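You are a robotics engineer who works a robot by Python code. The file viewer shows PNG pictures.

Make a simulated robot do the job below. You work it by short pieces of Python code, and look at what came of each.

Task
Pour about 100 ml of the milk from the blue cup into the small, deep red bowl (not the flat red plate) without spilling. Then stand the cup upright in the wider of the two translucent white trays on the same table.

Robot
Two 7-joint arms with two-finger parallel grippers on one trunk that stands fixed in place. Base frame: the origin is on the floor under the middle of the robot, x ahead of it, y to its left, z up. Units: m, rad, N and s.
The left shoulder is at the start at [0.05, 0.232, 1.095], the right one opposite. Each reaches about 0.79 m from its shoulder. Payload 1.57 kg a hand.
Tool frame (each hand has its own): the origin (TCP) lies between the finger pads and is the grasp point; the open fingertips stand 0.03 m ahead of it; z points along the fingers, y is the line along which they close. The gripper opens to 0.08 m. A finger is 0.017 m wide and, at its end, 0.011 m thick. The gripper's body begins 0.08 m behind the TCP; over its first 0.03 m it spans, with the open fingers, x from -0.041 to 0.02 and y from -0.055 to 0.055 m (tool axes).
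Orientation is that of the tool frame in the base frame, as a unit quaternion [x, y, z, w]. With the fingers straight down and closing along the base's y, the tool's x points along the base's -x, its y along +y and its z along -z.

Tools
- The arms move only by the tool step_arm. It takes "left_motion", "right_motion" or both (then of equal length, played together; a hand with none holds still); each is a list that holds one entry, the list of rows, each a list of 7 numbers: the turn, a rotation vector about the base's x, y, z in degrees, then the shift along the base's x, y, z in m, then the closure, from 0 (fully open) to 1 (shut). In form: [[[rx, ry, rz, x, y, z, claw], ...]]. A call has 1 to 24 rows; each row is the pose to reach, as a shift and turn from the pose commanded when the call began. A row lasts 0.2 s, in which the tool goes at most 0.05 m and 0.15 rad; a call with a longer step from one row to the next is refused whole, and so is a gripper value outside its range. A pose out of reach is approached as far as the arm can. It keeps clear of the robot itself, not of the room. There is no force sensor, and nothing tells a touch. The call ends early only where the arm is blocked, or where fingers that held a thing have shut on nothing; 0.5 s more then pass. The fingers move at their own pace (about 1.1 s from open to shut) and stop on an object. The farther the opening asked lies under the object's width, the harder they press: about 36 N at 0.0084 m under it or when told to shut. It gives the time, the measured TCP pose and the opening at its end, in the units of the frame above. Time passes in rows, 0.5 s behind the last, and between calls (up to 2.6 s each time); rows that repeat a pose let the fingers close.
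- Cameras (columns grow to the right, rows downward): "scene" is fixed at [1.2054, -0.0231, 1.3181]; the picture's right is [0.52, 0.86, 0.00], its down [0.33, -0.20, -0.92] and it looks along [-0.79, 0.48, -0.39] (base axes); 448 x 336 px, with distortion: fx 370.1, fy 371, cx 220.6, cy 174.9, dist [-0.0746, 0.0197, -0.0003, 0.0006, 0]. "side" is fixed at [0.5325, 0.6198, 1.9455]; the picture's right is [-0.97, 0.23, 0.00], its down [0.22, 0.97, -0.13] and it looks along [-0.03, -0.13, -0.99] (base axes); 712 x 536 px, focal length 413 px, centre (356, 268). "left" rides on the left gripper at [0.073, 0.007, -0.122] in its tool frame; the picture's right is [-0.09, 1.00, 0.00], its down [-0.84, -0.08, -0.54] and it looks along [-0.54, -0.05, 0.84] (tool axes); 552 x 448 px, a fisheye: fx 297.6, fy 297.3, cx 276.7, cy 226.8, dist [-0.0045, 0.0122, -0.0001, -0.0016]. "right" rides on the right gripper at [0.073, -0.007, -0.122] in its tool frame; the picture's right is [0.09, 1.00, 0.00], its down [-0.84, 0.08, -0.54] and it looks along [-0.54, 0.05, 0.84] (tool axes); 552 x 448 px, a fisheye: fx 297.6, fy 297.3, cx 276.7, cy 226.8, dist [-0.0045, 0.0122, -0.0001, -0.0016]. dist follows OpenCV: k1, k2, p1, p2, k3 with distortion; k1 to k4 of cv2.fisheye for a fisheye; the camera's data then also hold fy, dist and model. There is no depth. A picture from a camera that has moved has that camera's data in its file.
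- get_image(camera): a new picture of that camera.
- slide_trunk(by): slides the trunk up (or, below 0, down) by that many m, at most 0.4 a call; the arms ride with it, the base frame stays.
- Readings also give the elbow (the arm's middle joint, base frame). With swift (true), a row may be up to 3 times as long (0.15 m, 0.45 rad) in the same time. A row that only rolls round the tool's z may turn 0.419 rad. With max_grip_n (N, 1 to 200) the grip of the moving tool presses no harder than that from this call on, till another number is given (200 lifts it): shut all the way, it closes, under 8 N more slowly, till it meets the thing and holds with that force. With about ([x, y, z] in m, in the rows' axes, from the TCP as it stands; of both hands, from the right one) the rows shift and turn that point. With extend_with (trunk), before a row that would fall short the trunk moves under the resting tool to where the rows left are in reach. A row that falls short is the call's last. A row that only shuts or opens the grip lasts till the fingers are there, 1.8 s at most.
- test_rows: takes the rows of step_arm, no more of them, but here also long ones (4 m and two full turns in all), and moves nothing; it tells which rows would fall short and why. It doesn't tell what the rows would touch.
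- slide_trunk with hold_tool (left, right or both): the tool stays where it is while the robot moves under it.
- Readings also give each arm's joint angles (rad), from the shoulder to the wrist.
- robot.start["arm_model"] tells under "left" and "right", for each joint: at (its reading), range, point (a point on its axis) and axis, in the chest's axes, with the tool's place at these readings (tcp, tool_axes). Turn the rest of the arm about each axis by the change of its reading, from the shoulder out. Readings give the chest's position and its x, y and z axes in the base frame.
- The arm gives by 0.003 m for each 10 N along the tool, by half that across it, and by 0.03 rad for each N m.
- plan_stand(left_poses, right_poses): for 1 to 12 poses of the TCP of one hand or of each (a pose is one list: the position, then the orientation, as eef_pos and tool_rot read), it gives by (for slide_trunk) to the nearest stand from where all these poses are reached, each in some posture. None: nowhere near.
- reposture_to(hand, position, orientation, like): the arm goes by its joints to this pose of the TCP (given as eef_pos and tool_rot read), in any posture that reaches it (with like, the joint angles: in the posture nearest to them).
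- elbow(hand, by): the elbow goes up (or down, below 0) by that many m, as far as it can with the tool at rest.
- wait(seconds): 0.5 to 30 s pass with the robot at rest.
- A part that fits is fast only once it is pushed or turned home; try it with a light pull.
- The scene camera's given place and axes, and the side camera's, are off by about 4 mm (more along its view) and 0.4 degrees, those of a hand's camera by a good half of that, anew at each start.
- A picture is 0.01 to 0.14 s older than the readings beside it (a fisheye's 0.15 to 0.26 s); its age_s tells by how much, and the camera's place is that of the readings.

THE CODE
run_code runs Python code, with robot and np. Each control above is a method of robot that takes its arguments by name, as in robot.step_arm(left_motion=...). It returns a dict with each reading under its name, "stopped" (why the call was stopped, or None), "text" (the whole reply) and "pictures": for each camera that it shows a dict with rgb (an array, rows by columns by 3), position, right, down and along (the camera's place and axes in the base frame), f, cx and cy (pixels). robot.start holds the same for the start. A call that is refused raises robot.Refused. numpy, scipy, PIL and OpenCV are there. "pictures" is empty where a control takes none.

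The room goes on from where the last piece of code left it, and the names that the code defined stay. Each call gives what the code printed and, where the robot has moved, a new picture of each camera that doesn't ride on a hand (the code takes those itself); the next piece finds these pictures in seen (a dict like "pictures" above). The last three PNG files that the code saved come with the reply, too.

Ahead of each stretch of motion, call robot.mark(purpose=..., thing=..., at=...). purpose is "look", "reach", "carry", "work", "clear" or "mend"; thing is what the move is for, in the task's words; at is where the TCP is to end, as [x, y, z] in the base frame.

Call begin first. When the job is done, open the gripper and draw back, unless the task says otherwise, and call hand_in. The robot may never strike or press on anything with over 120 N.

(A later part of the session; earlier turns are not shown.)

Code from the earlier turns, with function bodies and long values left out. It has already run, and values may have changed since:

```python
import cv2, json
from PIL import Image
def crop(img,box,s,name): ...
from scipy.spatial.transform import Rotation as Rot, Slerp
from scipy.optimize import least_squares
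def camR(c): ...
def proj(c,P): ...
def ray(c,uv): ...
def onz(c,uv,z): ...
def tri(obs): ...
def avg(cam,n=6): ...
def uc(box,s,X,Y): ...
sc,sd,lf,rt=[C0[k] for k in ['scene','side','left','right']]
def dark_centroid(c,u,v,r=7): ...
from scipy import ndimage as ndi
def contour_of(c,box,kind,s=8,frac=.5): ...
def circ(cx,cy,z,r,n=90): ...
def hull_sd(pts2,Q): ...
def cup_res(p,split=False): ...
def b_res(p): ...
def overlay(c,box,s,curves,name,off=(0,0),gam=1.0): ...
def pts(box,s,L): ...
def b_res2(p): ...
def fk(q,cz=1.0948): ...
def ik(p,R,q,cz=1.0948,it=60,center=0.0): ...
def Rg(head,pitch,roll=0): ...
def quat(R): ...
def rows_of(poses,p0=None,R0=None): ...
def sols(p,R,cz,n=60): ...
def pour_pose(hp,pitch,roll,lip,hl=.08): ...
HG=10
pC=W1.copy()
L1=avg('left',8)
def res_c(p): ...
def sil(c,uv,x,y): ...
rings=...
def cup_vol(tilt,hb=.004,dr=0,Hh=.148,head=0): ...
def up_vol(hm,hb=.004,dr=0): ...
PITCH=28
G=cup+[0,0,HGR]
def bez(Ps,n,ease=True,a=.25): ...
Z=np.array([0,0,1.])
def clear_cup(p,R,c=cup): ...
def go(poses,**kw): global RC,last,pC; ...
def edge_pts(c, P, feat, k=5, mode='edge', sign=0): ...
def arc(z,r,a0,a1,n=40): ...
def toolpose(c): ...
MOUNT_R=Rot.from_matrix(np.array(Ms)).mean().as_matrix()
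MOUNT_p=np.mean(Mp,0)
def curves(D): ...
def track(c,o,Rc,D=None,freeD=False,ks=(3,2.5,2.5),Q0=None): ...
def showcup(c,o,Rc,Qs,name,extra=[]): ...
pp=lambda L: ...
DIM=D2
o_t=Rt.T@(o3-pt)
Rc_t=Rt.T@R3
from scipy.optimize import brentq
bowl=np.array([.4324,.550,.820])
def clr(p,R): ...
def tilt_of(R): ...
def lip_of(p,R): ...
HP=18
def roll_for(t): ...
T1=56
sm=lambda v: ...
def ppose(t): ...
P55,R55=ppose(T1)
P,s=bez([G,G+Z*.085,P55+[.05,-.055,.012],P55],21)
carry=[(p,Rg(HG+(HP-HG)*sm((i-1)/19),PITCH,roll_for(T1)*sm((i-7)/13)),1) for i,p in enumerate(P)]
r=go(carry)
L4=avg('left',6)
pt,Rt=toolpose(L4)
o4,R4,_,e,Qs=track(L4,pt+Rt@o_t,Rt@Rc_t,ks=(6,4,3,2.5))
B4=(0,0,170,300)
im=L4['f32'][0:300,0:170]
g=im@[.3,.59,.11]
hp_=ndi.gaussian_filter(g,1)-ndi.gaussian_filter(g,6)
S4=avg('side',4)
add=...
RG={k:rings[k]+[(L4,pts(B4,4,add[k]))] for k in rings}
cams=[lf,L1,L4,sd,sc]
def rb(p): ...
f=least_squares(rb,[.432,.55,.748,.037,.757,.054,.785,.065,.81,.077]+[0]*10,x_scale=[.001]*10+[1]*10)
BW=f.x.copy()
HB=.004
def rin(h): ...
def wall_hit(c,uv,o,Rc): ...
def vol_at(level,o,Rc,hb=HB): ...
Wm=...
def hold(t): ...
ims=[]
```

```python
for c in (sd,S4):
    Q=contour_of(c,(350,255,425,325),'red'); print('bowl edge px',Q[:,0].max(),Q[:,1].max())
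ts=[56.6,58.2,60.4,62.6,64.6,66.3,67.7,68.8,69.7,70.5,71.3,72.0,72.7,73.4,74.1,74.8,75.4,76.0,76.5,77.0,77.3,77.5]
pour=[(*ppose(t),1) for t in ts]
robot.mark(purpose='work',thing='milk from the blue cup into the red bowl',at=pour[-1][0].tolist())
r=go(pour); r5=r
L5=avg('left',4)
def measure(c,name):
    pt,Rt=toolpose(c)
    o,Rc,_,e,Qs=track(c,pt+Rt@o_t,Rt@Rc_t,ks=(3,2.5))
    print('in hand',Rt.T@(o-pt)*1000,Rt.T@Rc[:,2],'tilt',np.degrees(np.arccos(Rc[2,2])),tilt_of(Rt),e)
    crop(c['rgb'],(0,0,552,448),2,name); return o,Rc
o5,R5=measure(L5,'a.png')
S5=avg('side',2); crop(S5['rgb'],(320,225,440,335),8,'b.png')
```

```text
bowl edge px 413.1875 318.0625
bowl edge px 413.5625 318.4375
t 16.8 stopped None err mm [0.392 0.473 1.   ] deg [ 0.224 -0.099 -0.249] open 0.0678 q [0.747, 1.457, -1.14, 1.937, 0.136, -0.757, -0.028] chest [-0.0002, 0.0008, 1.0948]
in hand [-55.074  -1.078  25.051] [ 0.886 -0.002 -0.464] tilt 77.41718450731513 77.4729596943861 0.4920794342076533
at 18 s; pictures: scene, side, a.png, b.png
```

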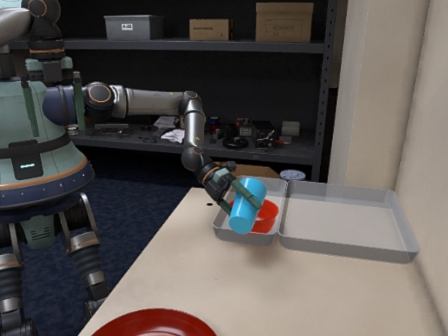

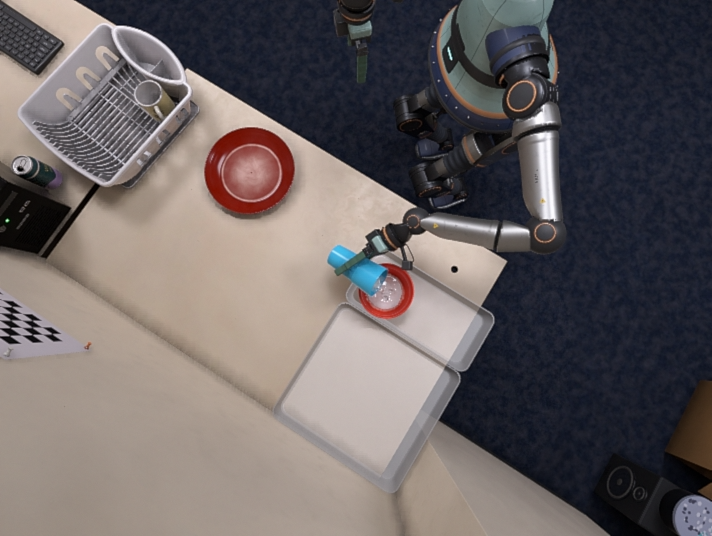

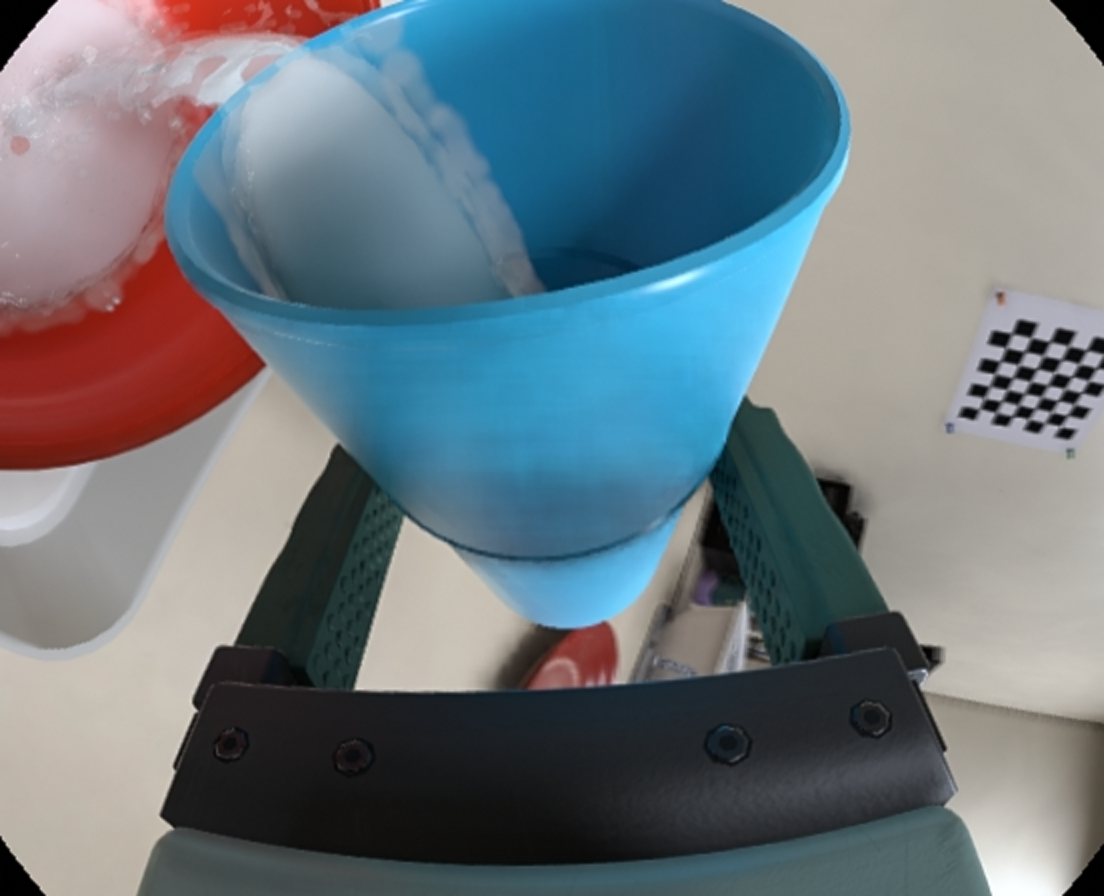

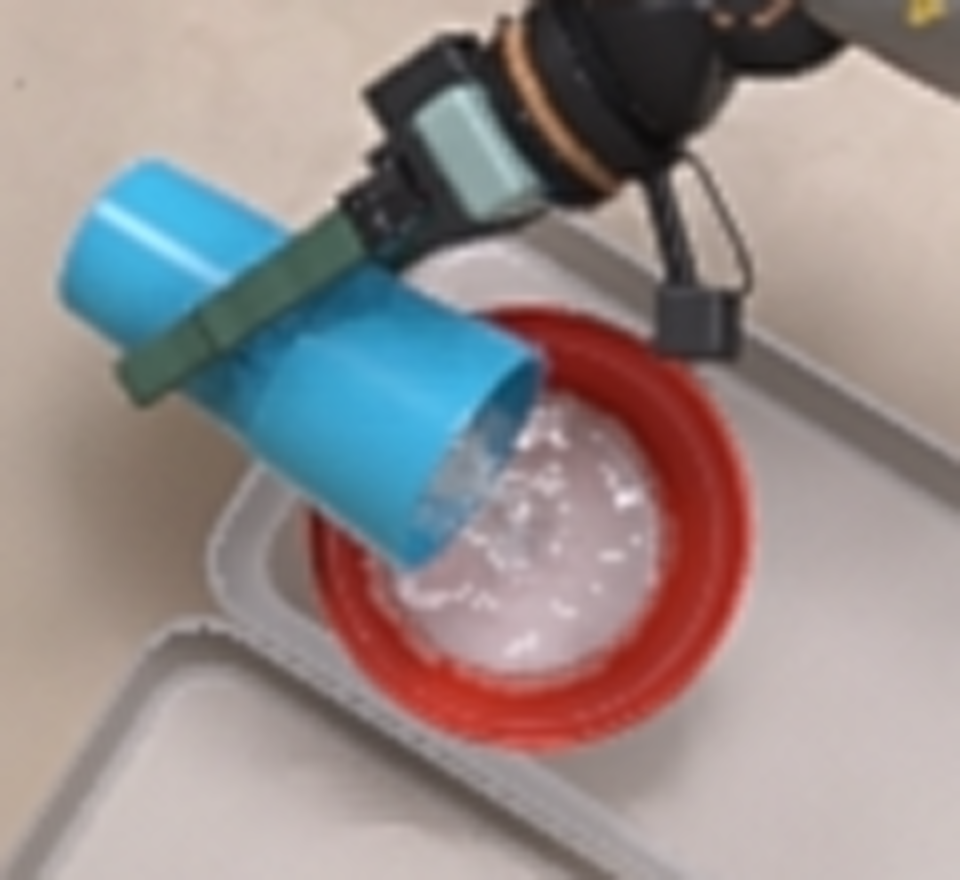

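```python
L6=avg('left',6); o6,R6=measure(L6,'a.png')
S6=avg('side',2); crop(S6['rgb'],(320,225,440,335),8,'b.png')
def level_curve(V,o,Rc):
    lev=brentq(lambda z: vol_at(z,o,Rc)-V,o[2]-.06,o[2]+.15); out=[]
    for a in np.linspace(0,2*np.pi,360):
        h=np.linspace(.06,DIM[0],400); Pw=np.c_[rin(h)*np.cos(a),rin(h)*np.sin(a),h]@Rc.T+o
        j=np.where(np.diff(np.sign(Pw[:,2]-lev)))[0]
        if len(j): out.append(Pw[j[-1]])
    return np.array(out),lev
cvs=[]
for V,col in [(40,(255,0,0)),(55,(255,255,0)),(70,(0,255,0))]:
    Pw,lev=level_curve(V,o6,R6); cvs.append((Pw,col)); print(V,(lev-lip_of(*toolpose(L6))[2])*1000)
_=overlay(L6,(70,0,300,170),5,cvs,'c.png')
```

```text
in hand [-55.     -1.127  25.029] [ 0.886 -0.001 -0.465] tilt 77.35467134823227 77.43460500378737 0.5070104591839559
40 -0.864926559988044
55 1.545940523529965
70 3.654190518264877
at 22 s; pictures: a.png, b.png, c.png
```

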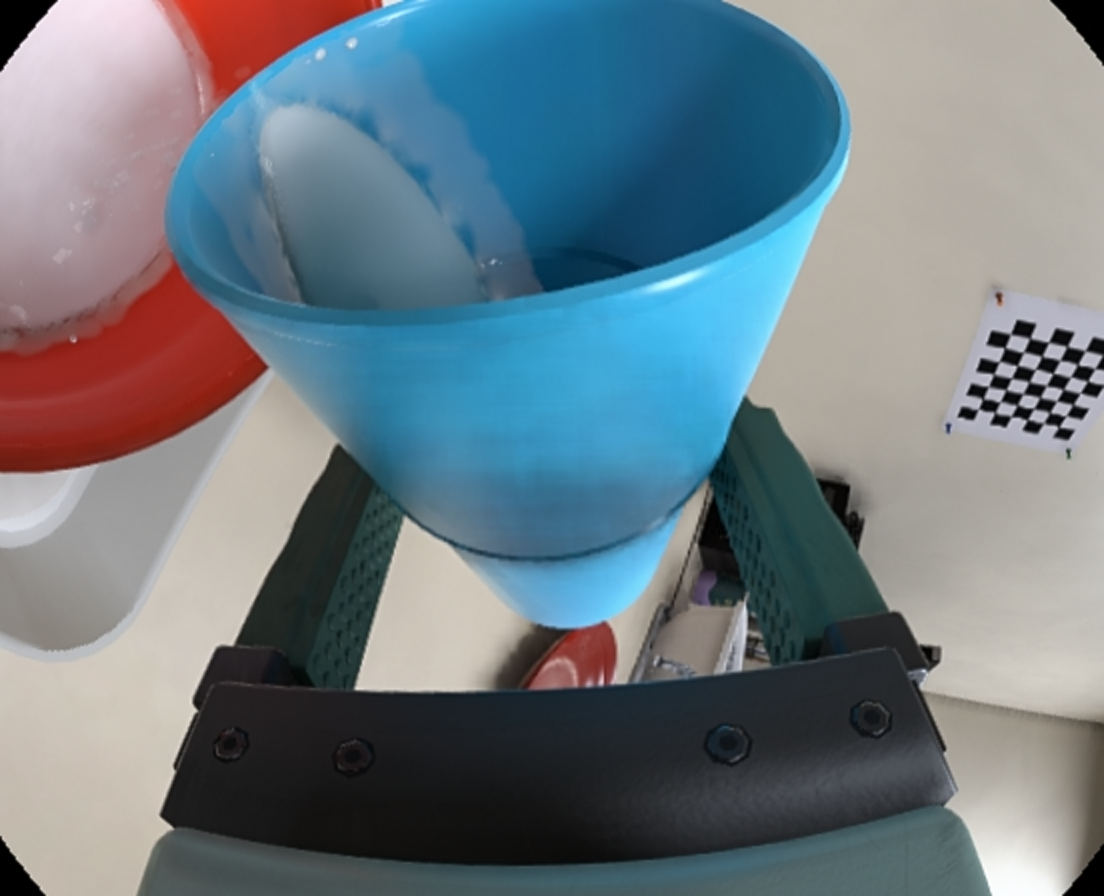

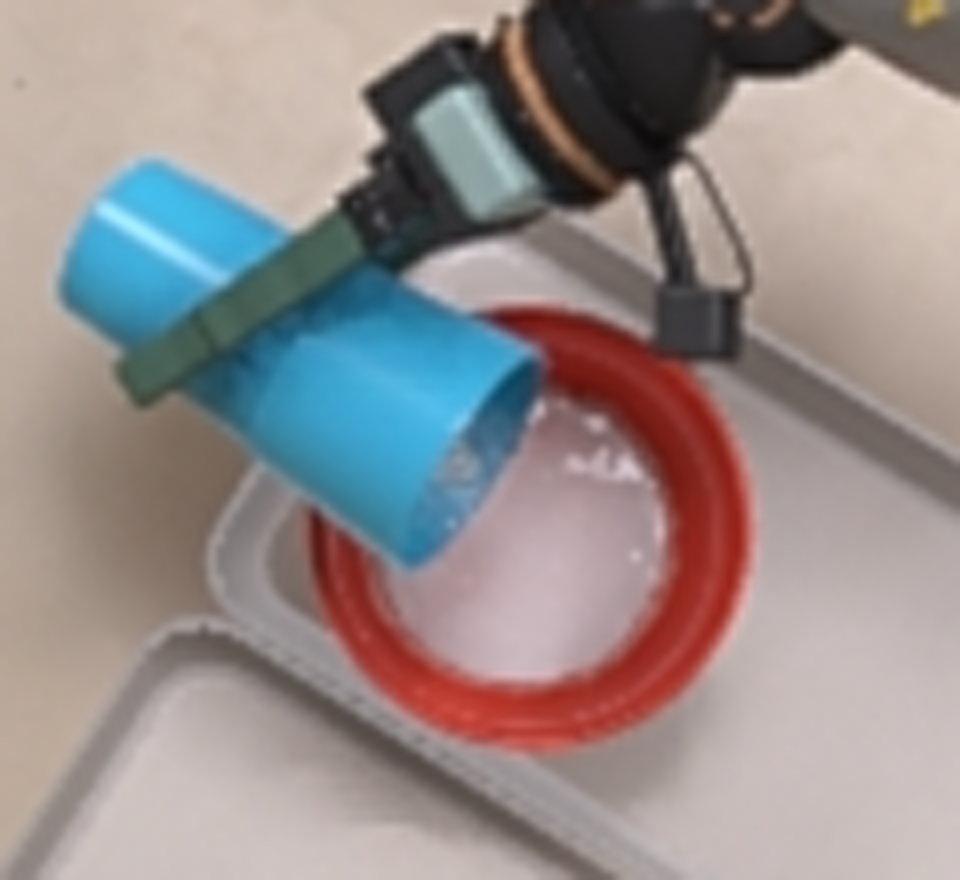

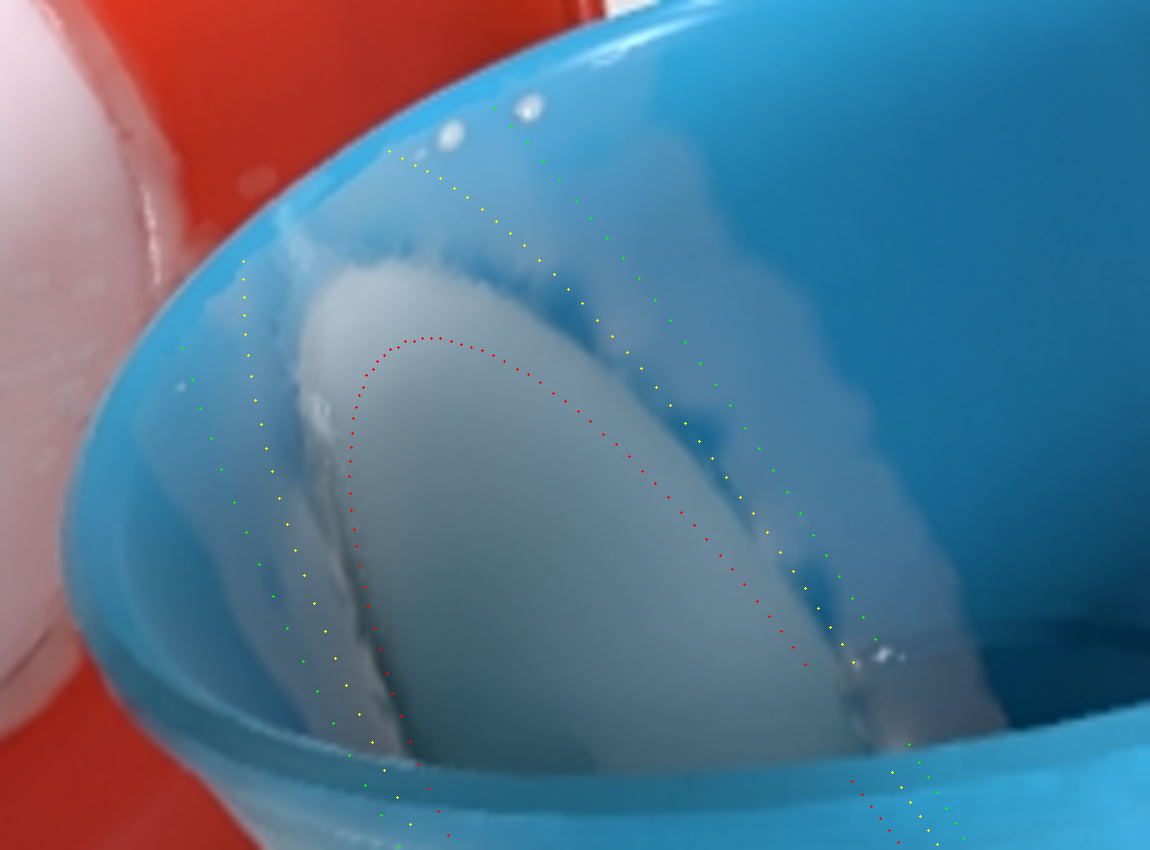

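```python
crop(L6['rgb'],(0,0,200,250),5,'a.png')
SC6=avg('scene',3); RT6=avg('right',8)
a=overlay(SC6,(200,165,300,265),7,[],None); b=overlay(RT6,(452,115,552,215),7,[],None)
Image.fromarray(np.hstack([a,b])).save('b.png')
a=overlay(sd,(352,257,420,325),10,[],None); b=overlay(S6,(352,257,420,325),10,[],None)
Image.fromarray(np.hstack([a,b])).save('c.png')
Wm=wall_hit(L6,pts((70,0),5,[(405,755),(350,590),(305,420),(305,320),(350,270),(420,262),(500,295),(620,385),(740,520),(830,650)]),o6,R6)
print([round(vol_at(z,o6,R6),1) for z in Wm[:,2]])
```

```text
[np.float64(43.6), np.float64(43.4), np.float64(46.4), np.float64(47.0), np.float64(45.8), np.float64(45.9), np.float64(46.7), np.float64(48.9), np.float64(50.4), np.float64(49.8)]
at 24 s; pictures: a.png, b.png, c.png
```

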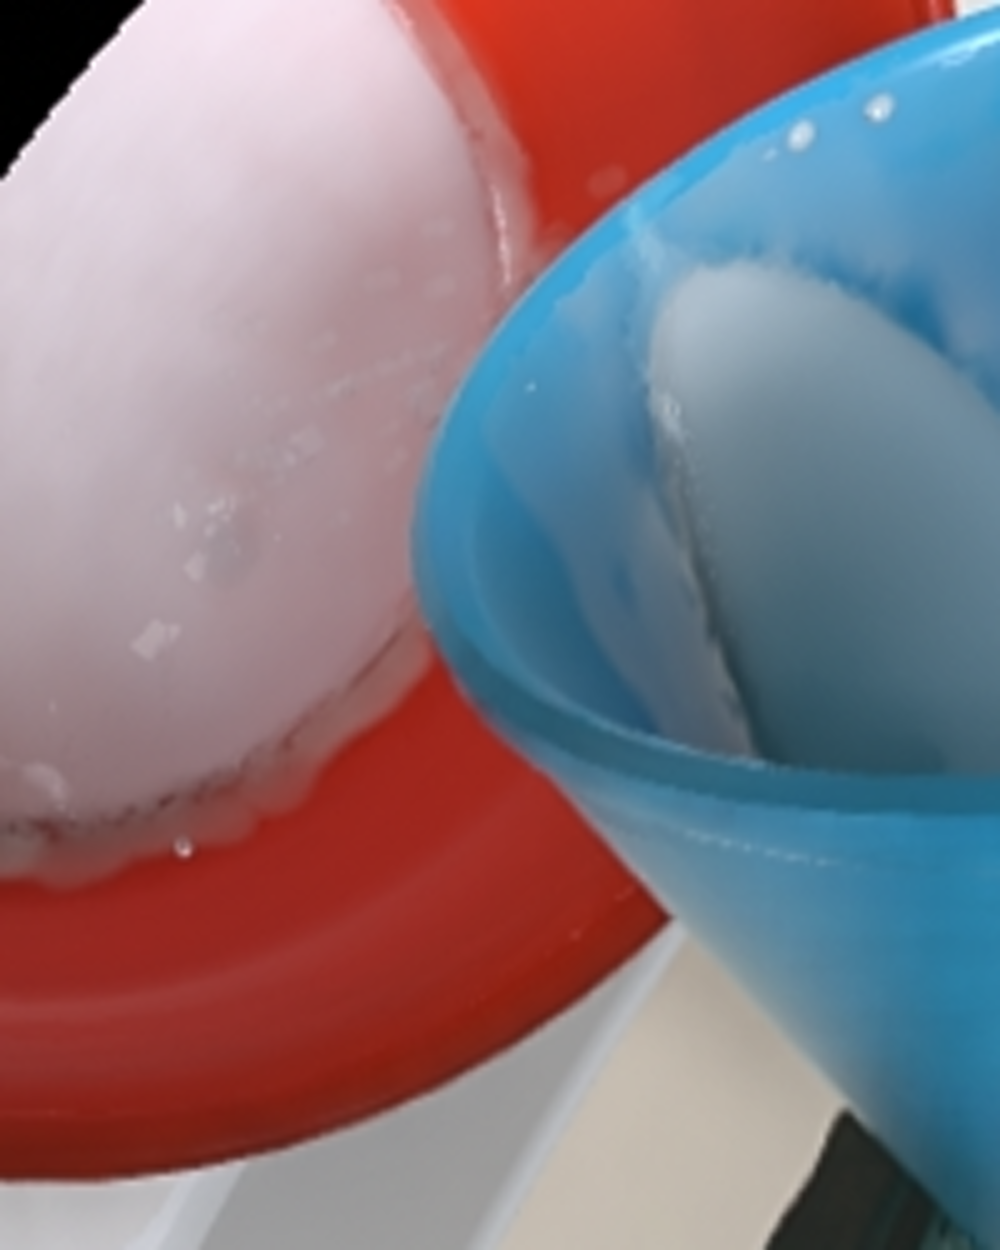

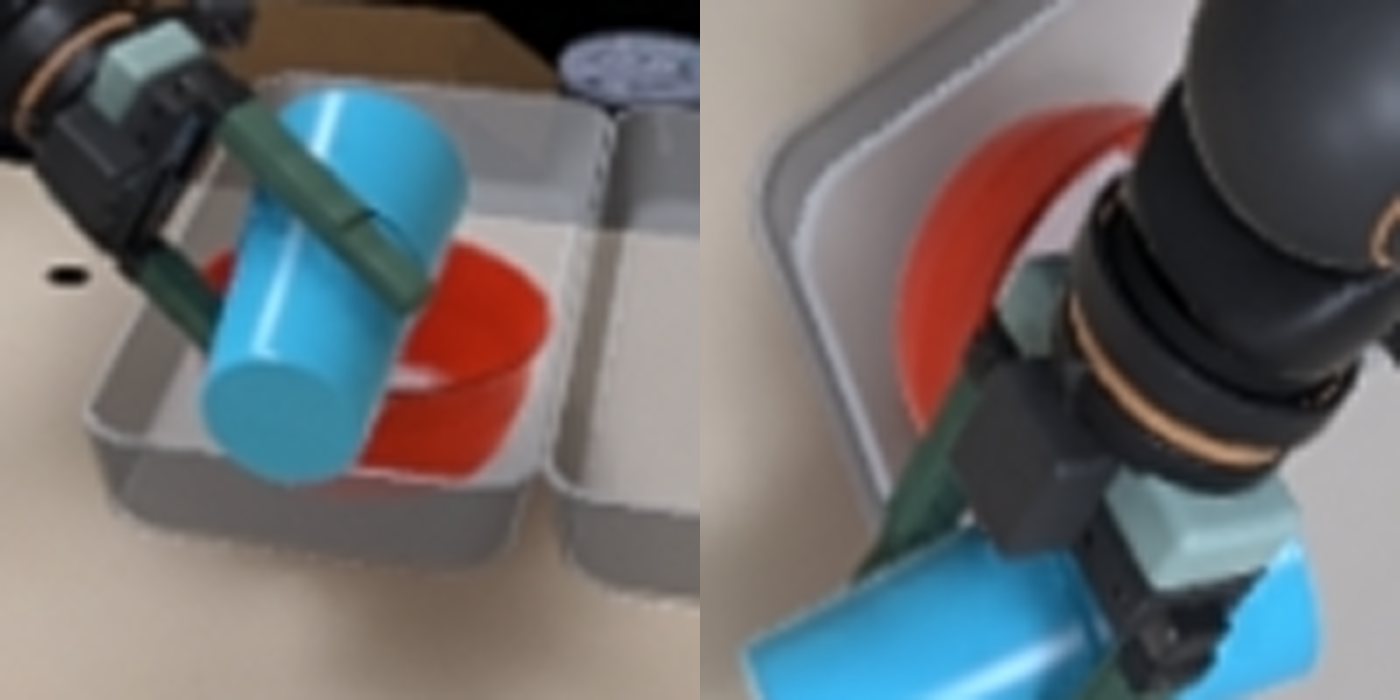

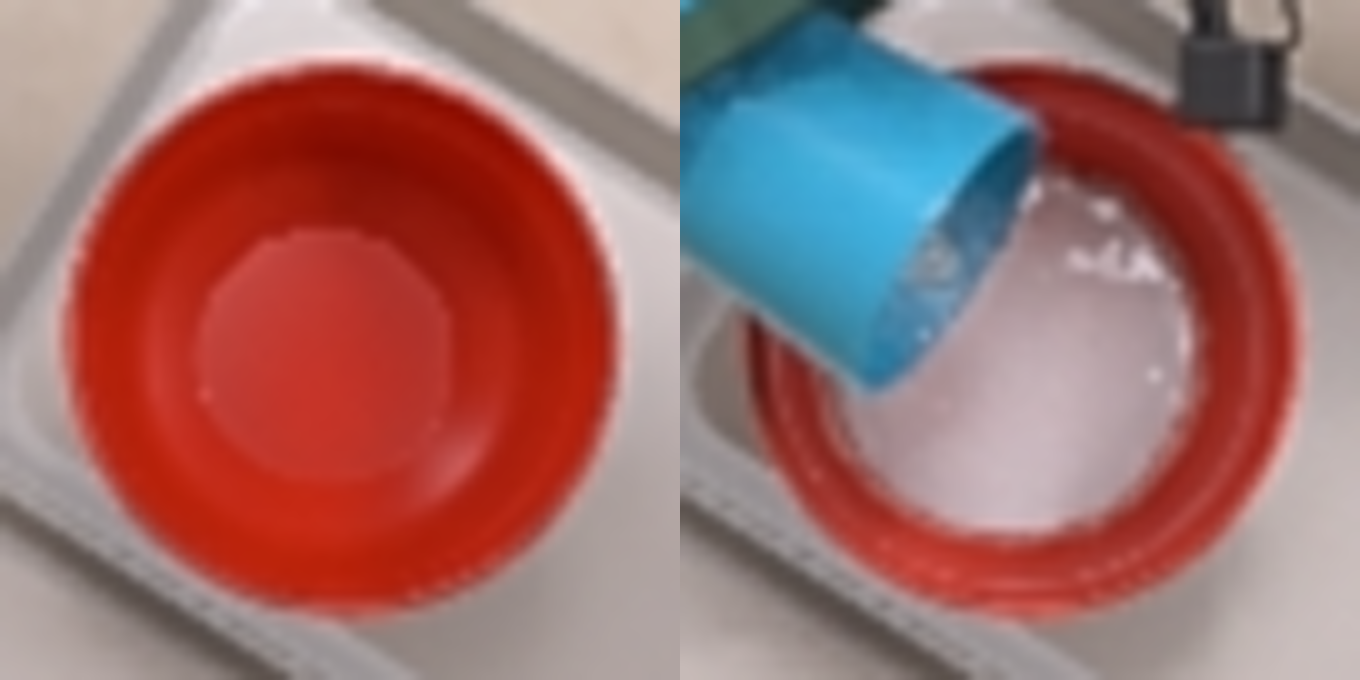

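```python
RG2={k:list(v) for k,v in RG.items()}
RG2['rim'].append((L6,pts((0,0),5,[(40,1183),(250,1160),(450,1082),(600,980),(665,922),(955,10)])))
RG2['upper'].append((L6,pts((0,0),5,[(30,1012),(200,990),(350,925),(480,820)])))
RG2['milk']=[(L6,pts((0,0),5,[(40,835),(150,815),(280,745),(390,648),(505,260),(478,135),(405,10)])),
 (S6,pts((352-68,257),10,[(1195,350),(1010,538),(1140,485),(880,482),(830,385),(1140,218),(1060,174)])),
 (SC6,pts((200,165),7,[(400,364),(420,370),(440,380)]))]
cams=[lf,L1,L4,L6,sd,S6,sc,SC6]; grp=[0,0,0,0,1,1,2,2]
def pert(c,v):
    c=dict(c); M=camR(c).T; c['position']=c['position']+M@v[:3]; M=M@Rot.from_rotvec(v[3:]).as_matrix(); c.update(right=M[:,0],down=M[:,1],along=M[:,2]); return c
sg=np.r_[[.002]*3,[.004]*3,[.003]*3,[.006]*3,[.003]*3,[.006]*3]; si=np.tile(np.r_[[.001]*3,[.003]*3],4)
def unpack(p): 
    g=(p[12:30]*sg).reshape(3,6); ind=(p[30:54]*si).reshape(4,6)
    return [pert(c,g[grp[j]]+(ind[j] if j<4 else 0)) for j,c in enumerate(cams)]
def rb(p,verbose=False):
    cs=unpack(p); out=[]
    for i,k in enumerate(RG2):
        for c,Q in RG2[k]:
            j=[c is cc for cc in cams].index(True)
            e=hull_sd(proj(cs[j],circ(p[0],p[1],p[2+2*i],p[3+2*i],180)),Q)
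            if verbose: print(k,j,np.round(e,1))
            out.append(e*{'floor':2,'rim':2,'milk':1.5}.get(k,.6))
    return np.concatenate(out+[p[12:]])
f=least_squares(rb,[.432,.55,.748,.037,.757,.054,.785,.065,.81,.077,.757,.054]+[0]*42,x_scale=[.001]*12+[1]*42)
print(f.x[:12]*1000,f.x[12:]); _=rb(f.x,True)
zf,rf,zm,rm=f.x[2],f.x[3],f.x[10],f.x[11]
cov=np.linalg.inv(f.jac.T@f.jac); print('depth',zm-zf,'+-',np.sqrt(cov[2,2]+cov[10,10]-2*cov[2,10]))
print('cone',np.pi/3*(zm-zf)*(rf*rf+rf*rm+rm*rm)*1e6)
```

```text
[429.959 550.316 747.347  37.552 753.949  56.298 786.897  67.841 816.973  76.423 759.073  53.412] [ 0.997 -0.686  1.226  0.441 -0.803 -0.44   0.141  0.015 -0.224 -0.149  0.278 -0.006 -0.122 -0.579 -0.015  0.478 -0.323  0.073 -0.187 -0.302 -0.139  0.813
 -0.214 -0.264  0.075  1.16   0.337 -0.963  0.342 -0.898  1.618 -1.592 -0.526  0.845 -0.504  1.351 -1.008  0.39   0.942 -0.364 -0.226 -0.518]
floor 0 [ 0.   0.1 -0.5  0.1]
floor 1 [-0.   0.8  0.1]
floor 4 [-0.  -0.2 -0.1 -0.1]
floor 2 [-0.7 -0.3 -0.1  0.   1.2  0.3 -0.8  0.2]
knee 0 [-0.3 -0.4 -0.6]
knee 1 [-0.1  0.5 -0.5]
knee 2 [-0.   0.1 -0.1  0.7  0.5 -0.1 -0.4]
upper 0 [-0.7  2.2  1.2 -3.5 -3. ]
upper 1 [-2.5  0.3 -0.9 -1.3]
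upper 2 [-0.5  0.1  0.5  0.8  0.5  0.8  0.2]
upper 3 [ 0.2  0.8  0.4 -1.1]
rim 0 [-0.2  0.7  0.1 -0.2]
rim 1 [-0.3  0.8  0.3 -0.4  0.7]
rim 2 [ 0.2  0.5  0.1 -0.5 -1.1 -0.2  0.1  0.   0.2]
rim 6 [-0.2 -0.3  0.   0.7]
rim 4 [ 0.  -0.2 -0.2 -0. ]
rim 3 [-0.1  0.4  0.1 -0.4 -0.4  0.7]
milk 3 [ 0.1  0.2 -0.5  0.7 -0.2 -0.  -0.4]
milk 5 [ 0.1  0.   0.  -0.2 -0.3  0.3  0.1]
milk 7 [0.6 0.5 0. ]
depth 0.011725902822526613 +- 0.0010407609647386338
cone 76.97619082765404
at 24 s; pictures: none, as the robot has not moved
```

```python
BF=f.x.copy()
top=[(*ppose(t),1) for t in (77.9,78.4,78.7)]
robot.mark(purpose='work',thing='milk from the blue cup into the red bowl',at=top[-1][0].tolist())
r=go(top)
L7=avg('left',1); o7,R7=measure(L7,'a.png')
```

```text
t 25.1 stopped None err mm [ 0.183  0.133 -0.1  ] deg [-0.083  0.162  0.097] open 0.0679 q [0.747, 1.457, -1.136, 1.932, 0.152, -0.754, -0.012] chest [-0.0002, 0.0008, 1.0948]
in hand [-54.992  -1.198  25.02 ] [ 0.886 -0.001 -0.465] tilt 78.52266904790717 78.63254452273742 0.5255243050709595
at 25 s; pictures: scene, side, a.png
```

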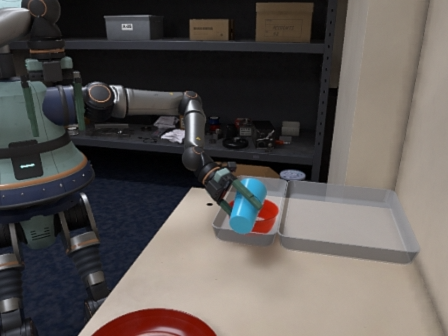

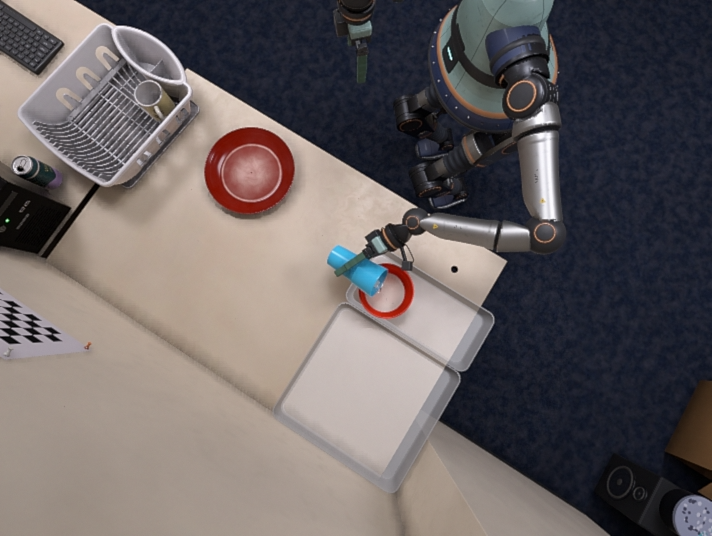

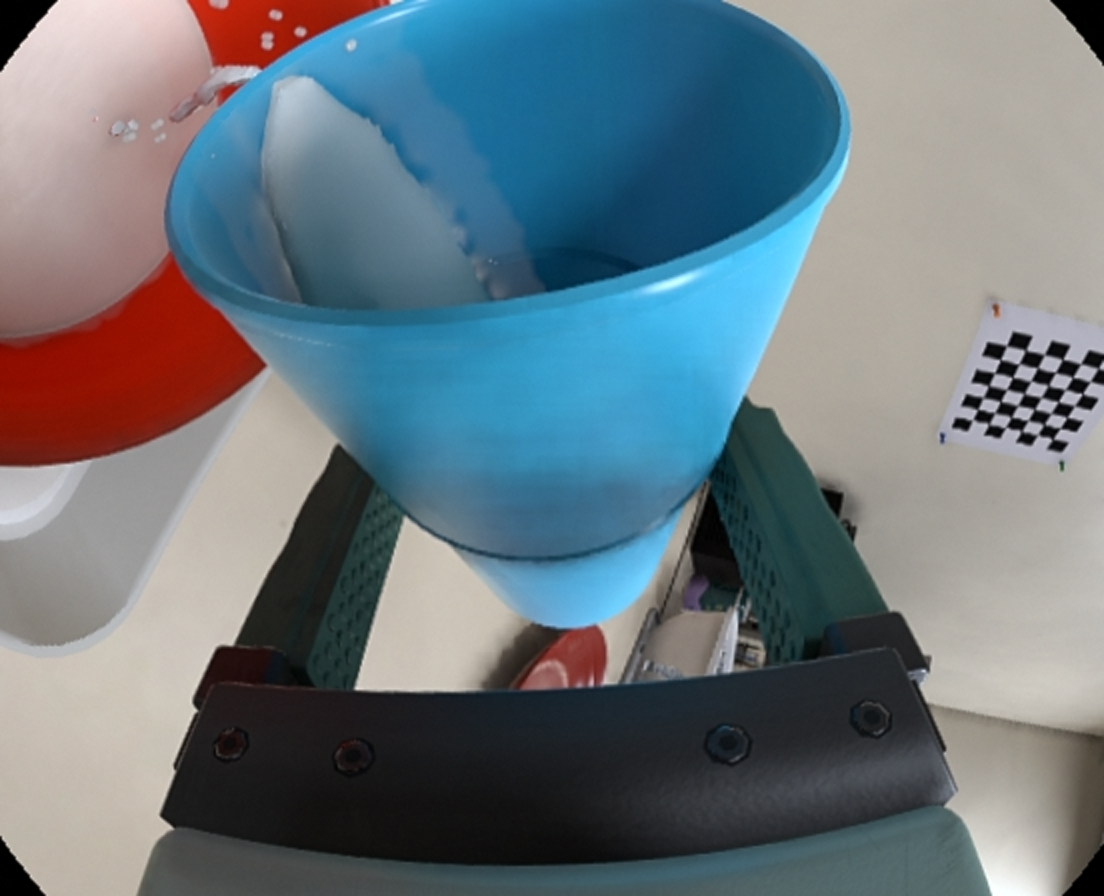

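```python
L8=avg('left',2); o8,R8=measure(L8,'a.png')
cvs=[(level_curve(V,o8,R8)[0],col) for V,col in [(32,(255,0,0)),(38,(255,255,0)),(44,(0,255,0))]]
_=overlay(L8,(70,0,300,170),5,cvs,'c.png')
```

```text
in hand [-54.971  -1.202  25.047] [ 0.885 -0.001 -0.465] tilt 78.49845466796529 78.61947967642197 0.5255822743798149
at 28 s; pictures: a.png, c.png
```

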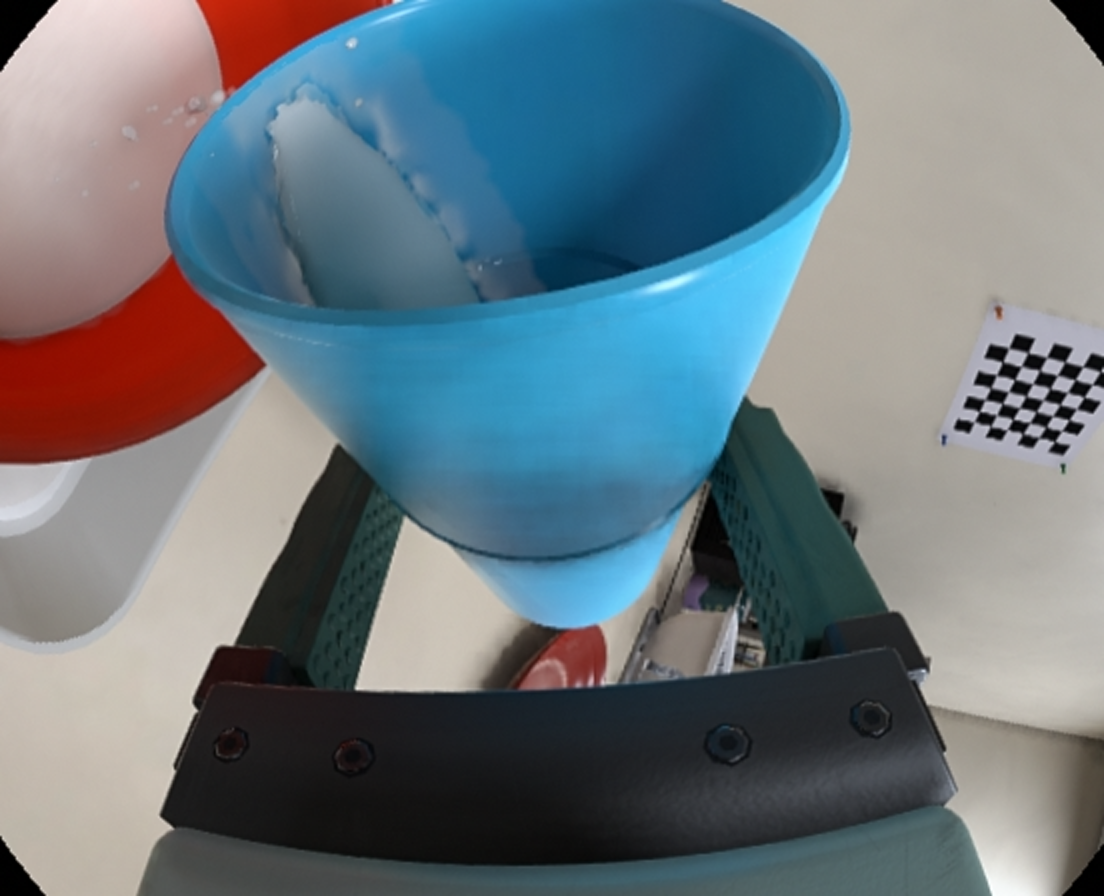

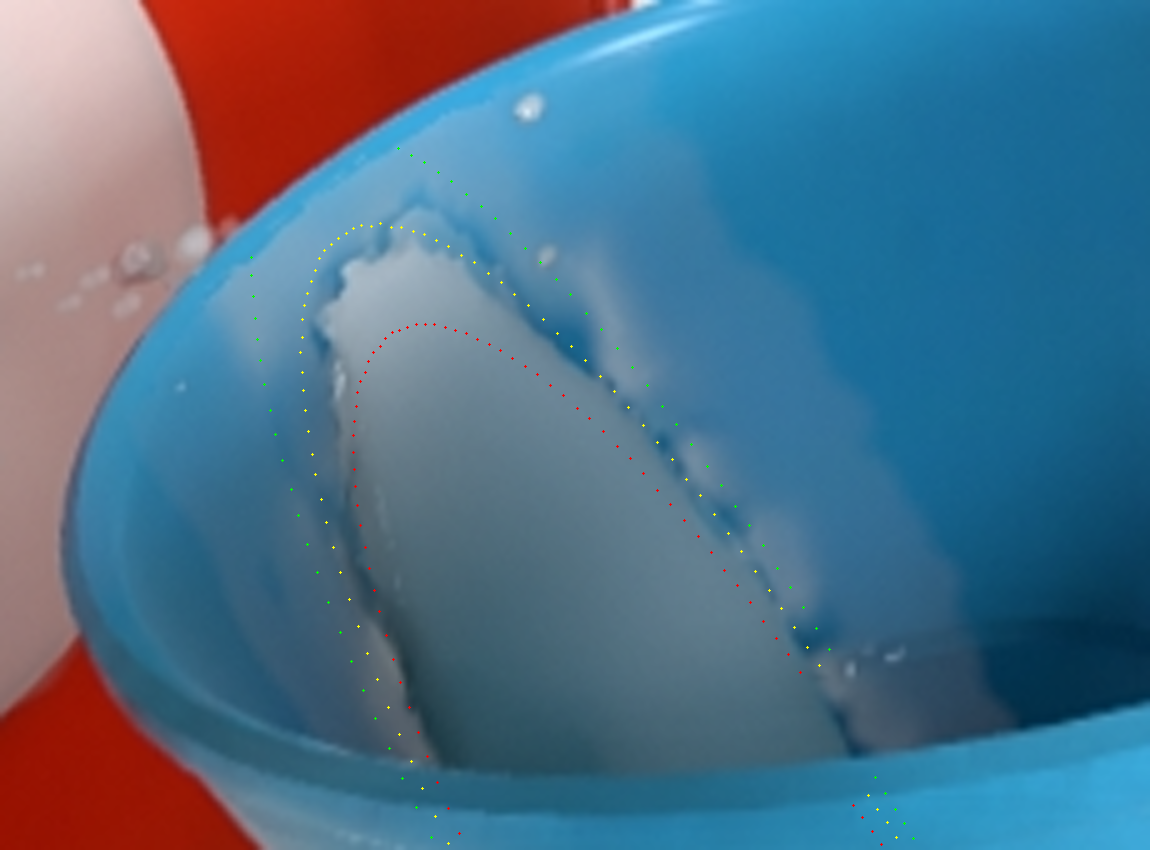

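```python
back=[(*ppose(t),1) for t in (77,73.5,69,64,59.8,57,56)]
robot.mark(purpose='work',thing='blue cup, tilted back to end the pour',at=back[-1][0].tolist())
r=go(back)
L9=avg('left',3); o9,R9=measure(L9,'a.png')
pt,Rt=toolpose(L9); o_t=Rt.T@(o9-pt); Rc_t=Rt.T@R9
HT=47
Rpl=Rg(HT,PITCH); a=Rpl@Rc_t[:,2]; fix=Rot.from_rotvec(np.cross(a,Z)); print('upright fix deg',np.degrees(fix.as_rotvec()))
PL=np.array([.474,.785,.8015]); PA=PL+Z*.012
P,s=bez([pC,pC+[0.005,.03,.075],np.array([.495,.66,.935]),PA+Z*.12,PA],24)
ro=roll_for(56)
car2=[(p,Rot.from_rotvec(fix.as_rotvec()*sm((i+1)/22)).as_matrix()@Rg(HP+(HT-HP)*sm((i-1)/18),PITCH,ro*(1-sm((i+1)/13))),1) for i,p in enumerate(P)]
for p,R,_ in car2: print(p,round(tilt_of(R),1),clr(p,R))
print(clr(PL,car2[-1][1]))
print(robot.test_rows(left_motion=rows_of(car2))['text'])
```

```text
t 29.9 stopped None err mm [ 0.11  -0.369  0.2  ] deg [-0.088 -0.06  -0.049] open 0.0678 q [0.773, 1.471, -1.161, 2.018, 0.141, -0.824, -0.471] chest [-0.0002, 0.0008, 1.0948]
in hand [-55.037  -0.95   25.03 ] [ 0.886 -0.003 -0.464] tilt 56.126819112634166 56.1285497283675 0.48539547452580223
upright fix deg [ 0.362 -0.121  0.   ]
[0.503 0.452 0.878] 55.1 (39, 17, 79)
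[0.504 0.455 0.883] 52.5 (42, 19, 83)
[0.504 0.461 0.891] 48.6 (45, 24, 88)
[0.504 0.47  0.9  ] 43.6 (45, 26, 95)
[0.504 0.483 0.908] 37.8 (39, 36, 102)
[0.503 0.5   0.916] 31.5 (31, 48, 108)
[0.502 0.52  0.921] 25.1 (34, 58, 114)
[0.501 0.541 0.926] 18.7 (40, 66, 118)
[0.499 0.565 0.928] 12.8 (43, 74, 123)
[0.497 0.589 0.929] 7.7 (46, 84, 126)
[0.495 0.615 0.929] 3.6 (47, 97, 127)
[0.492 0.64  0.927] 1.0 (47, 96, 127)
[0.49  0.666 0.924] 0.1 (48, 99, 124)
[0.487 0.69  0.919] 0.1 (56, 100, 118)
[0.484 0.714 0.911] 0.1 (70, 92, 111)
[0.481 0.735 0.901] 0.1 (71, 83, 101)
[0.479 0.753 0.889] 0.1 (72, 74, 89)
[0.477 0.767 0.874] 0.0 (73, 67, 74)
[0.475 0.776 0.859] 0.0 (75, 59, 58)
[0.475 0.781 0.844] 0.0 (77, 50, 43)
[0.474 0.784 0.831] 0.0 (78, 43, 31)
[0.474 0.785 0.822] 0.0 (78, 39, 21)
[0.474 0.785 0.816] 0.0 (78, 35, 15)
[0.474 0.785 0.814] 0.0 (78, 33, 13)
(77, 21, 1)
every row is in reach
at 30 s; pictures: scene, side, a.png
```

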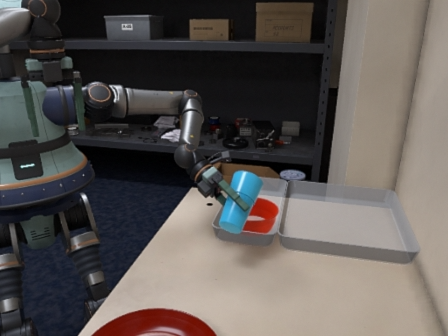

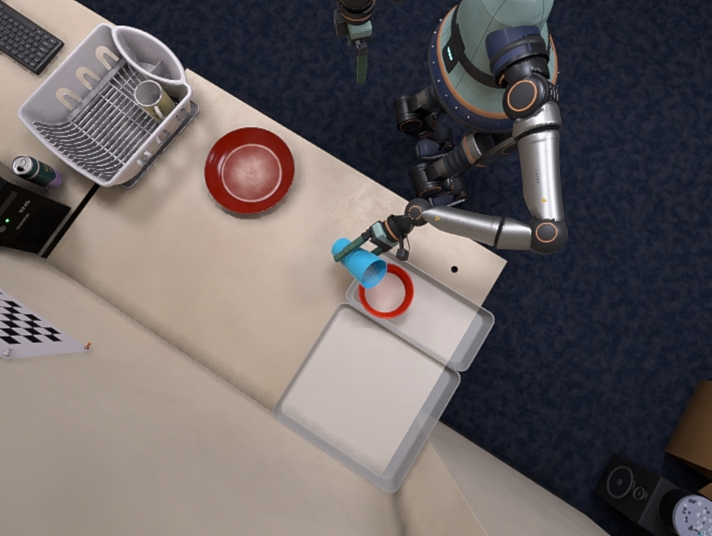

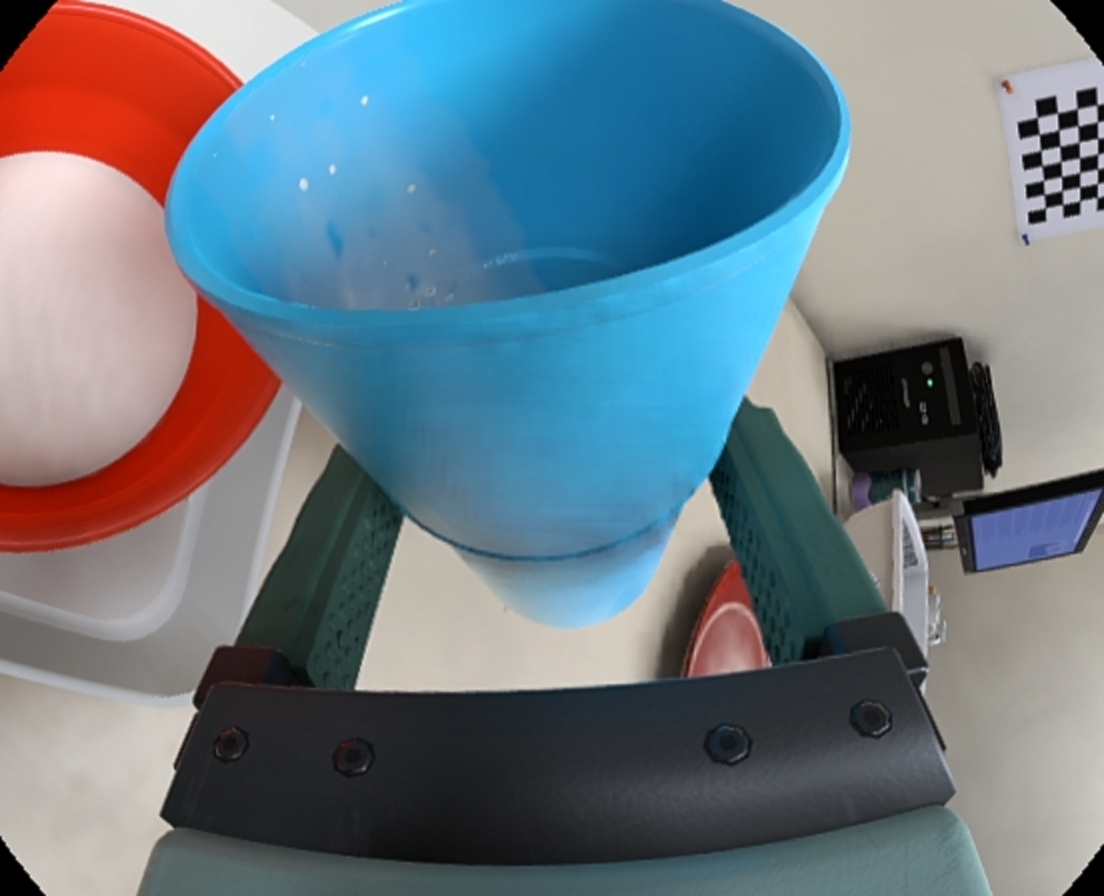

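```python
L10=avg('left',6); S10=avg('side',3); SC10=avg('scene',3)
def ring_edges(c,z,r,k,sel):
    Q=edge_pts(c,circ(BF[0],BF[1],z,r,60),ndi.gaussian_filter(c['f32'][...,1],.6),k); return Q[sel(Q)]
free=lambda Q:(Q[:,0]>4)&(Q[:,0]<130)&((Q[:,0]<76)|(Q[:,1]>Q[:,0]+62)|(Q[:,1]<135-Q[:,0]))&(Q[:,0]+Q[:,1]>45)
c10=pert(L10,(BF[12:30]*sg)[:6])
Qm=ring_edges(c10,.760,.054,9,free); Qr=ring_edges(c10,.817,.0764,12,free)
RG2.pop('milk')
RG2['rim'].append((L10,Qr[::2])); RG2['milk']=[(L10,Qm[::2]),(S10,ring_edges(S10,.760,.054,3,lambda Q:(Q[:,0]>391)|(Q[:,1]>293))[::4])]
cams=[lf,L1,L4,L6,L10,sd,S10,sc]; grp=[0,0,0,0,0,1,1,2]; si=np.tile(np.r_[[.001]*3,[.003]*3],5)
def unpack(p): 
    g=(p[12:30]*sg).reshape(3,6); ind=(p[30:60]*si).reshape(5,6)
    return [pert(c,g[grp[j]]+(ind[j] if j<5 else 0)) for j,c in enumerate(cams)]
f=least_squares(rb,np.r_[BF,np.zeros(6)],x_scale=[.001]*12+[1]*48); print(f.x[:12]*1000); _=rb(f.x,True)
zf,rf,zm,rm=f.x[2],f.x[3],f.x[10],f.x[11]
h=np.linspace(0,zm-zf,200)
print('depth',zm-zf,'cone',np.pi/3*(zm-zf)*(rf*rf+rf*rm+rm*rm)*1e6,'with knee',np.trapezoid(np.pi*np.interp(h,[0,.006,zm-zf],[rf,rm-.003,rm])**2,h)*1e6)
crop(S10['rgb'],(320,225,440,335),8,'b.png')
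```

```text
[429.841 550.55  747.442  37.604 754.037  56.385 787.04   67.97  817.177  76.523 760.933  57.725]
floor 0 [ 0.   0.1 -0.5  0.1]
floor 1 [-0.   0.8  0.1]
floor 5 [-0.1 -0.2 -0.1 -0.2]
floor 2 [-0.7 -0.3 -0.1  0.1  1.3  0.3 -0.8  0.1]
knee 0 [-0.3 -0.5 -0.6]
knee 1 [-0.1  0.5 -0.5]
knee 2 [-0.1  0.1 -0.1  0.7  0.6 -0.1 -0.5]
upper 0 [-0.8  2.2  1.2 -3.6 -3.1]
upper 1 [-2.5  0.3 -0.9 -1.3]
upper 2 [-0.5  0.1  0.5  0.7  0.5  0.7  0.1]
upper 3 [ 0.3  0.9  0.6 -0.9]
rim 0 [-0.3  0.6  0.1 -0.2]
rim 1 [-0.3  0.7  0.2 -0.5  0.6]
rim 2 [ 0.1  0.5  0.1 -0.5 -1.1 -0.2  0.1  0.   0.2]
rim 7 [-0.3 -0.3  0.3  0.4]
rim 5 [-0.  -0.3 -0.2 -0.2]
rim 3 [-0.1  0.4  0.2 -0.3 -0.4  0.4]
rim 4 [-0.   0.2 -0.  -0.   0.1  0.1  0. ]
milk 4 [-0.   0.  -0.1 -0.   0.1 -0.   0.  -0.1 -0.  -0.2 -0.1  0.1 -0. ]
milk 6 [-0.   0.2  0.1  0.2  0.   0.   0.3  0.3  0.1  0.3  0.2]
depth 0.013490571351800762 cone 97.71647779910347 with knee 115.03919580308283
at 30 s; pictures: b.png
```

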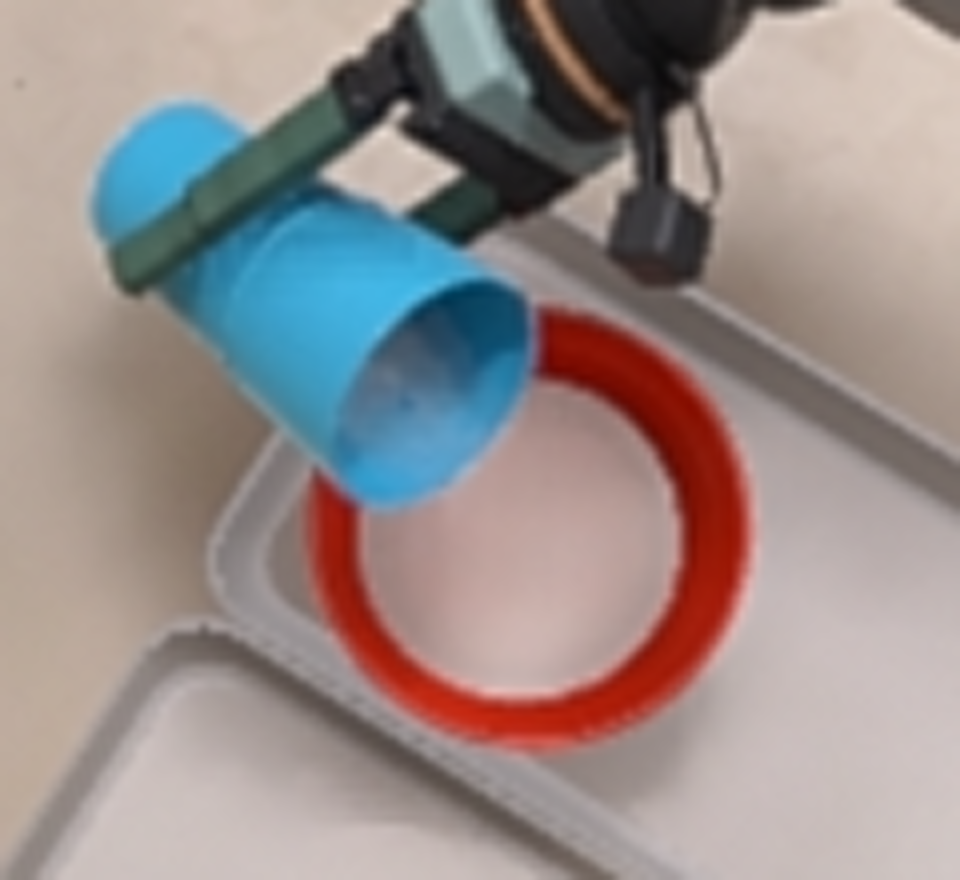

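```python
robot.mark(purpose='carry',thing='blue cup to the wider white tray',at=PL.tolist())
r=go(car2)
L11=avg('left',4); o11,R11=measure(L11,'a.png'); print(o11*1000,np.degrees(R11[:2,2]))
SC11=avg('scene',3); crop(SC11['rgb'],(220,120,380,260),7,'b.png')
```

```text
t 35.0 stopped None err mm [ 0.6 -0.2 -0.9] deg [-0.047 -0.033 -0.278] open 0.0678 q [0.782, 1.281, -1.199, 0.853, 0.347, -0.297, -1.67] chest [-0.0002, 0.0008, 1.0947]
in hand [-54.883  -0.659  25.373] [ 0.885 -0.004 -0.466] tilt 0.25319191674933494 0.09924633871032629 0.5553828233759646
[472.051 783.521 752.904] [-0.247 -0.056]
at 35 s; pictures: scene, side, a.png, b.png
```

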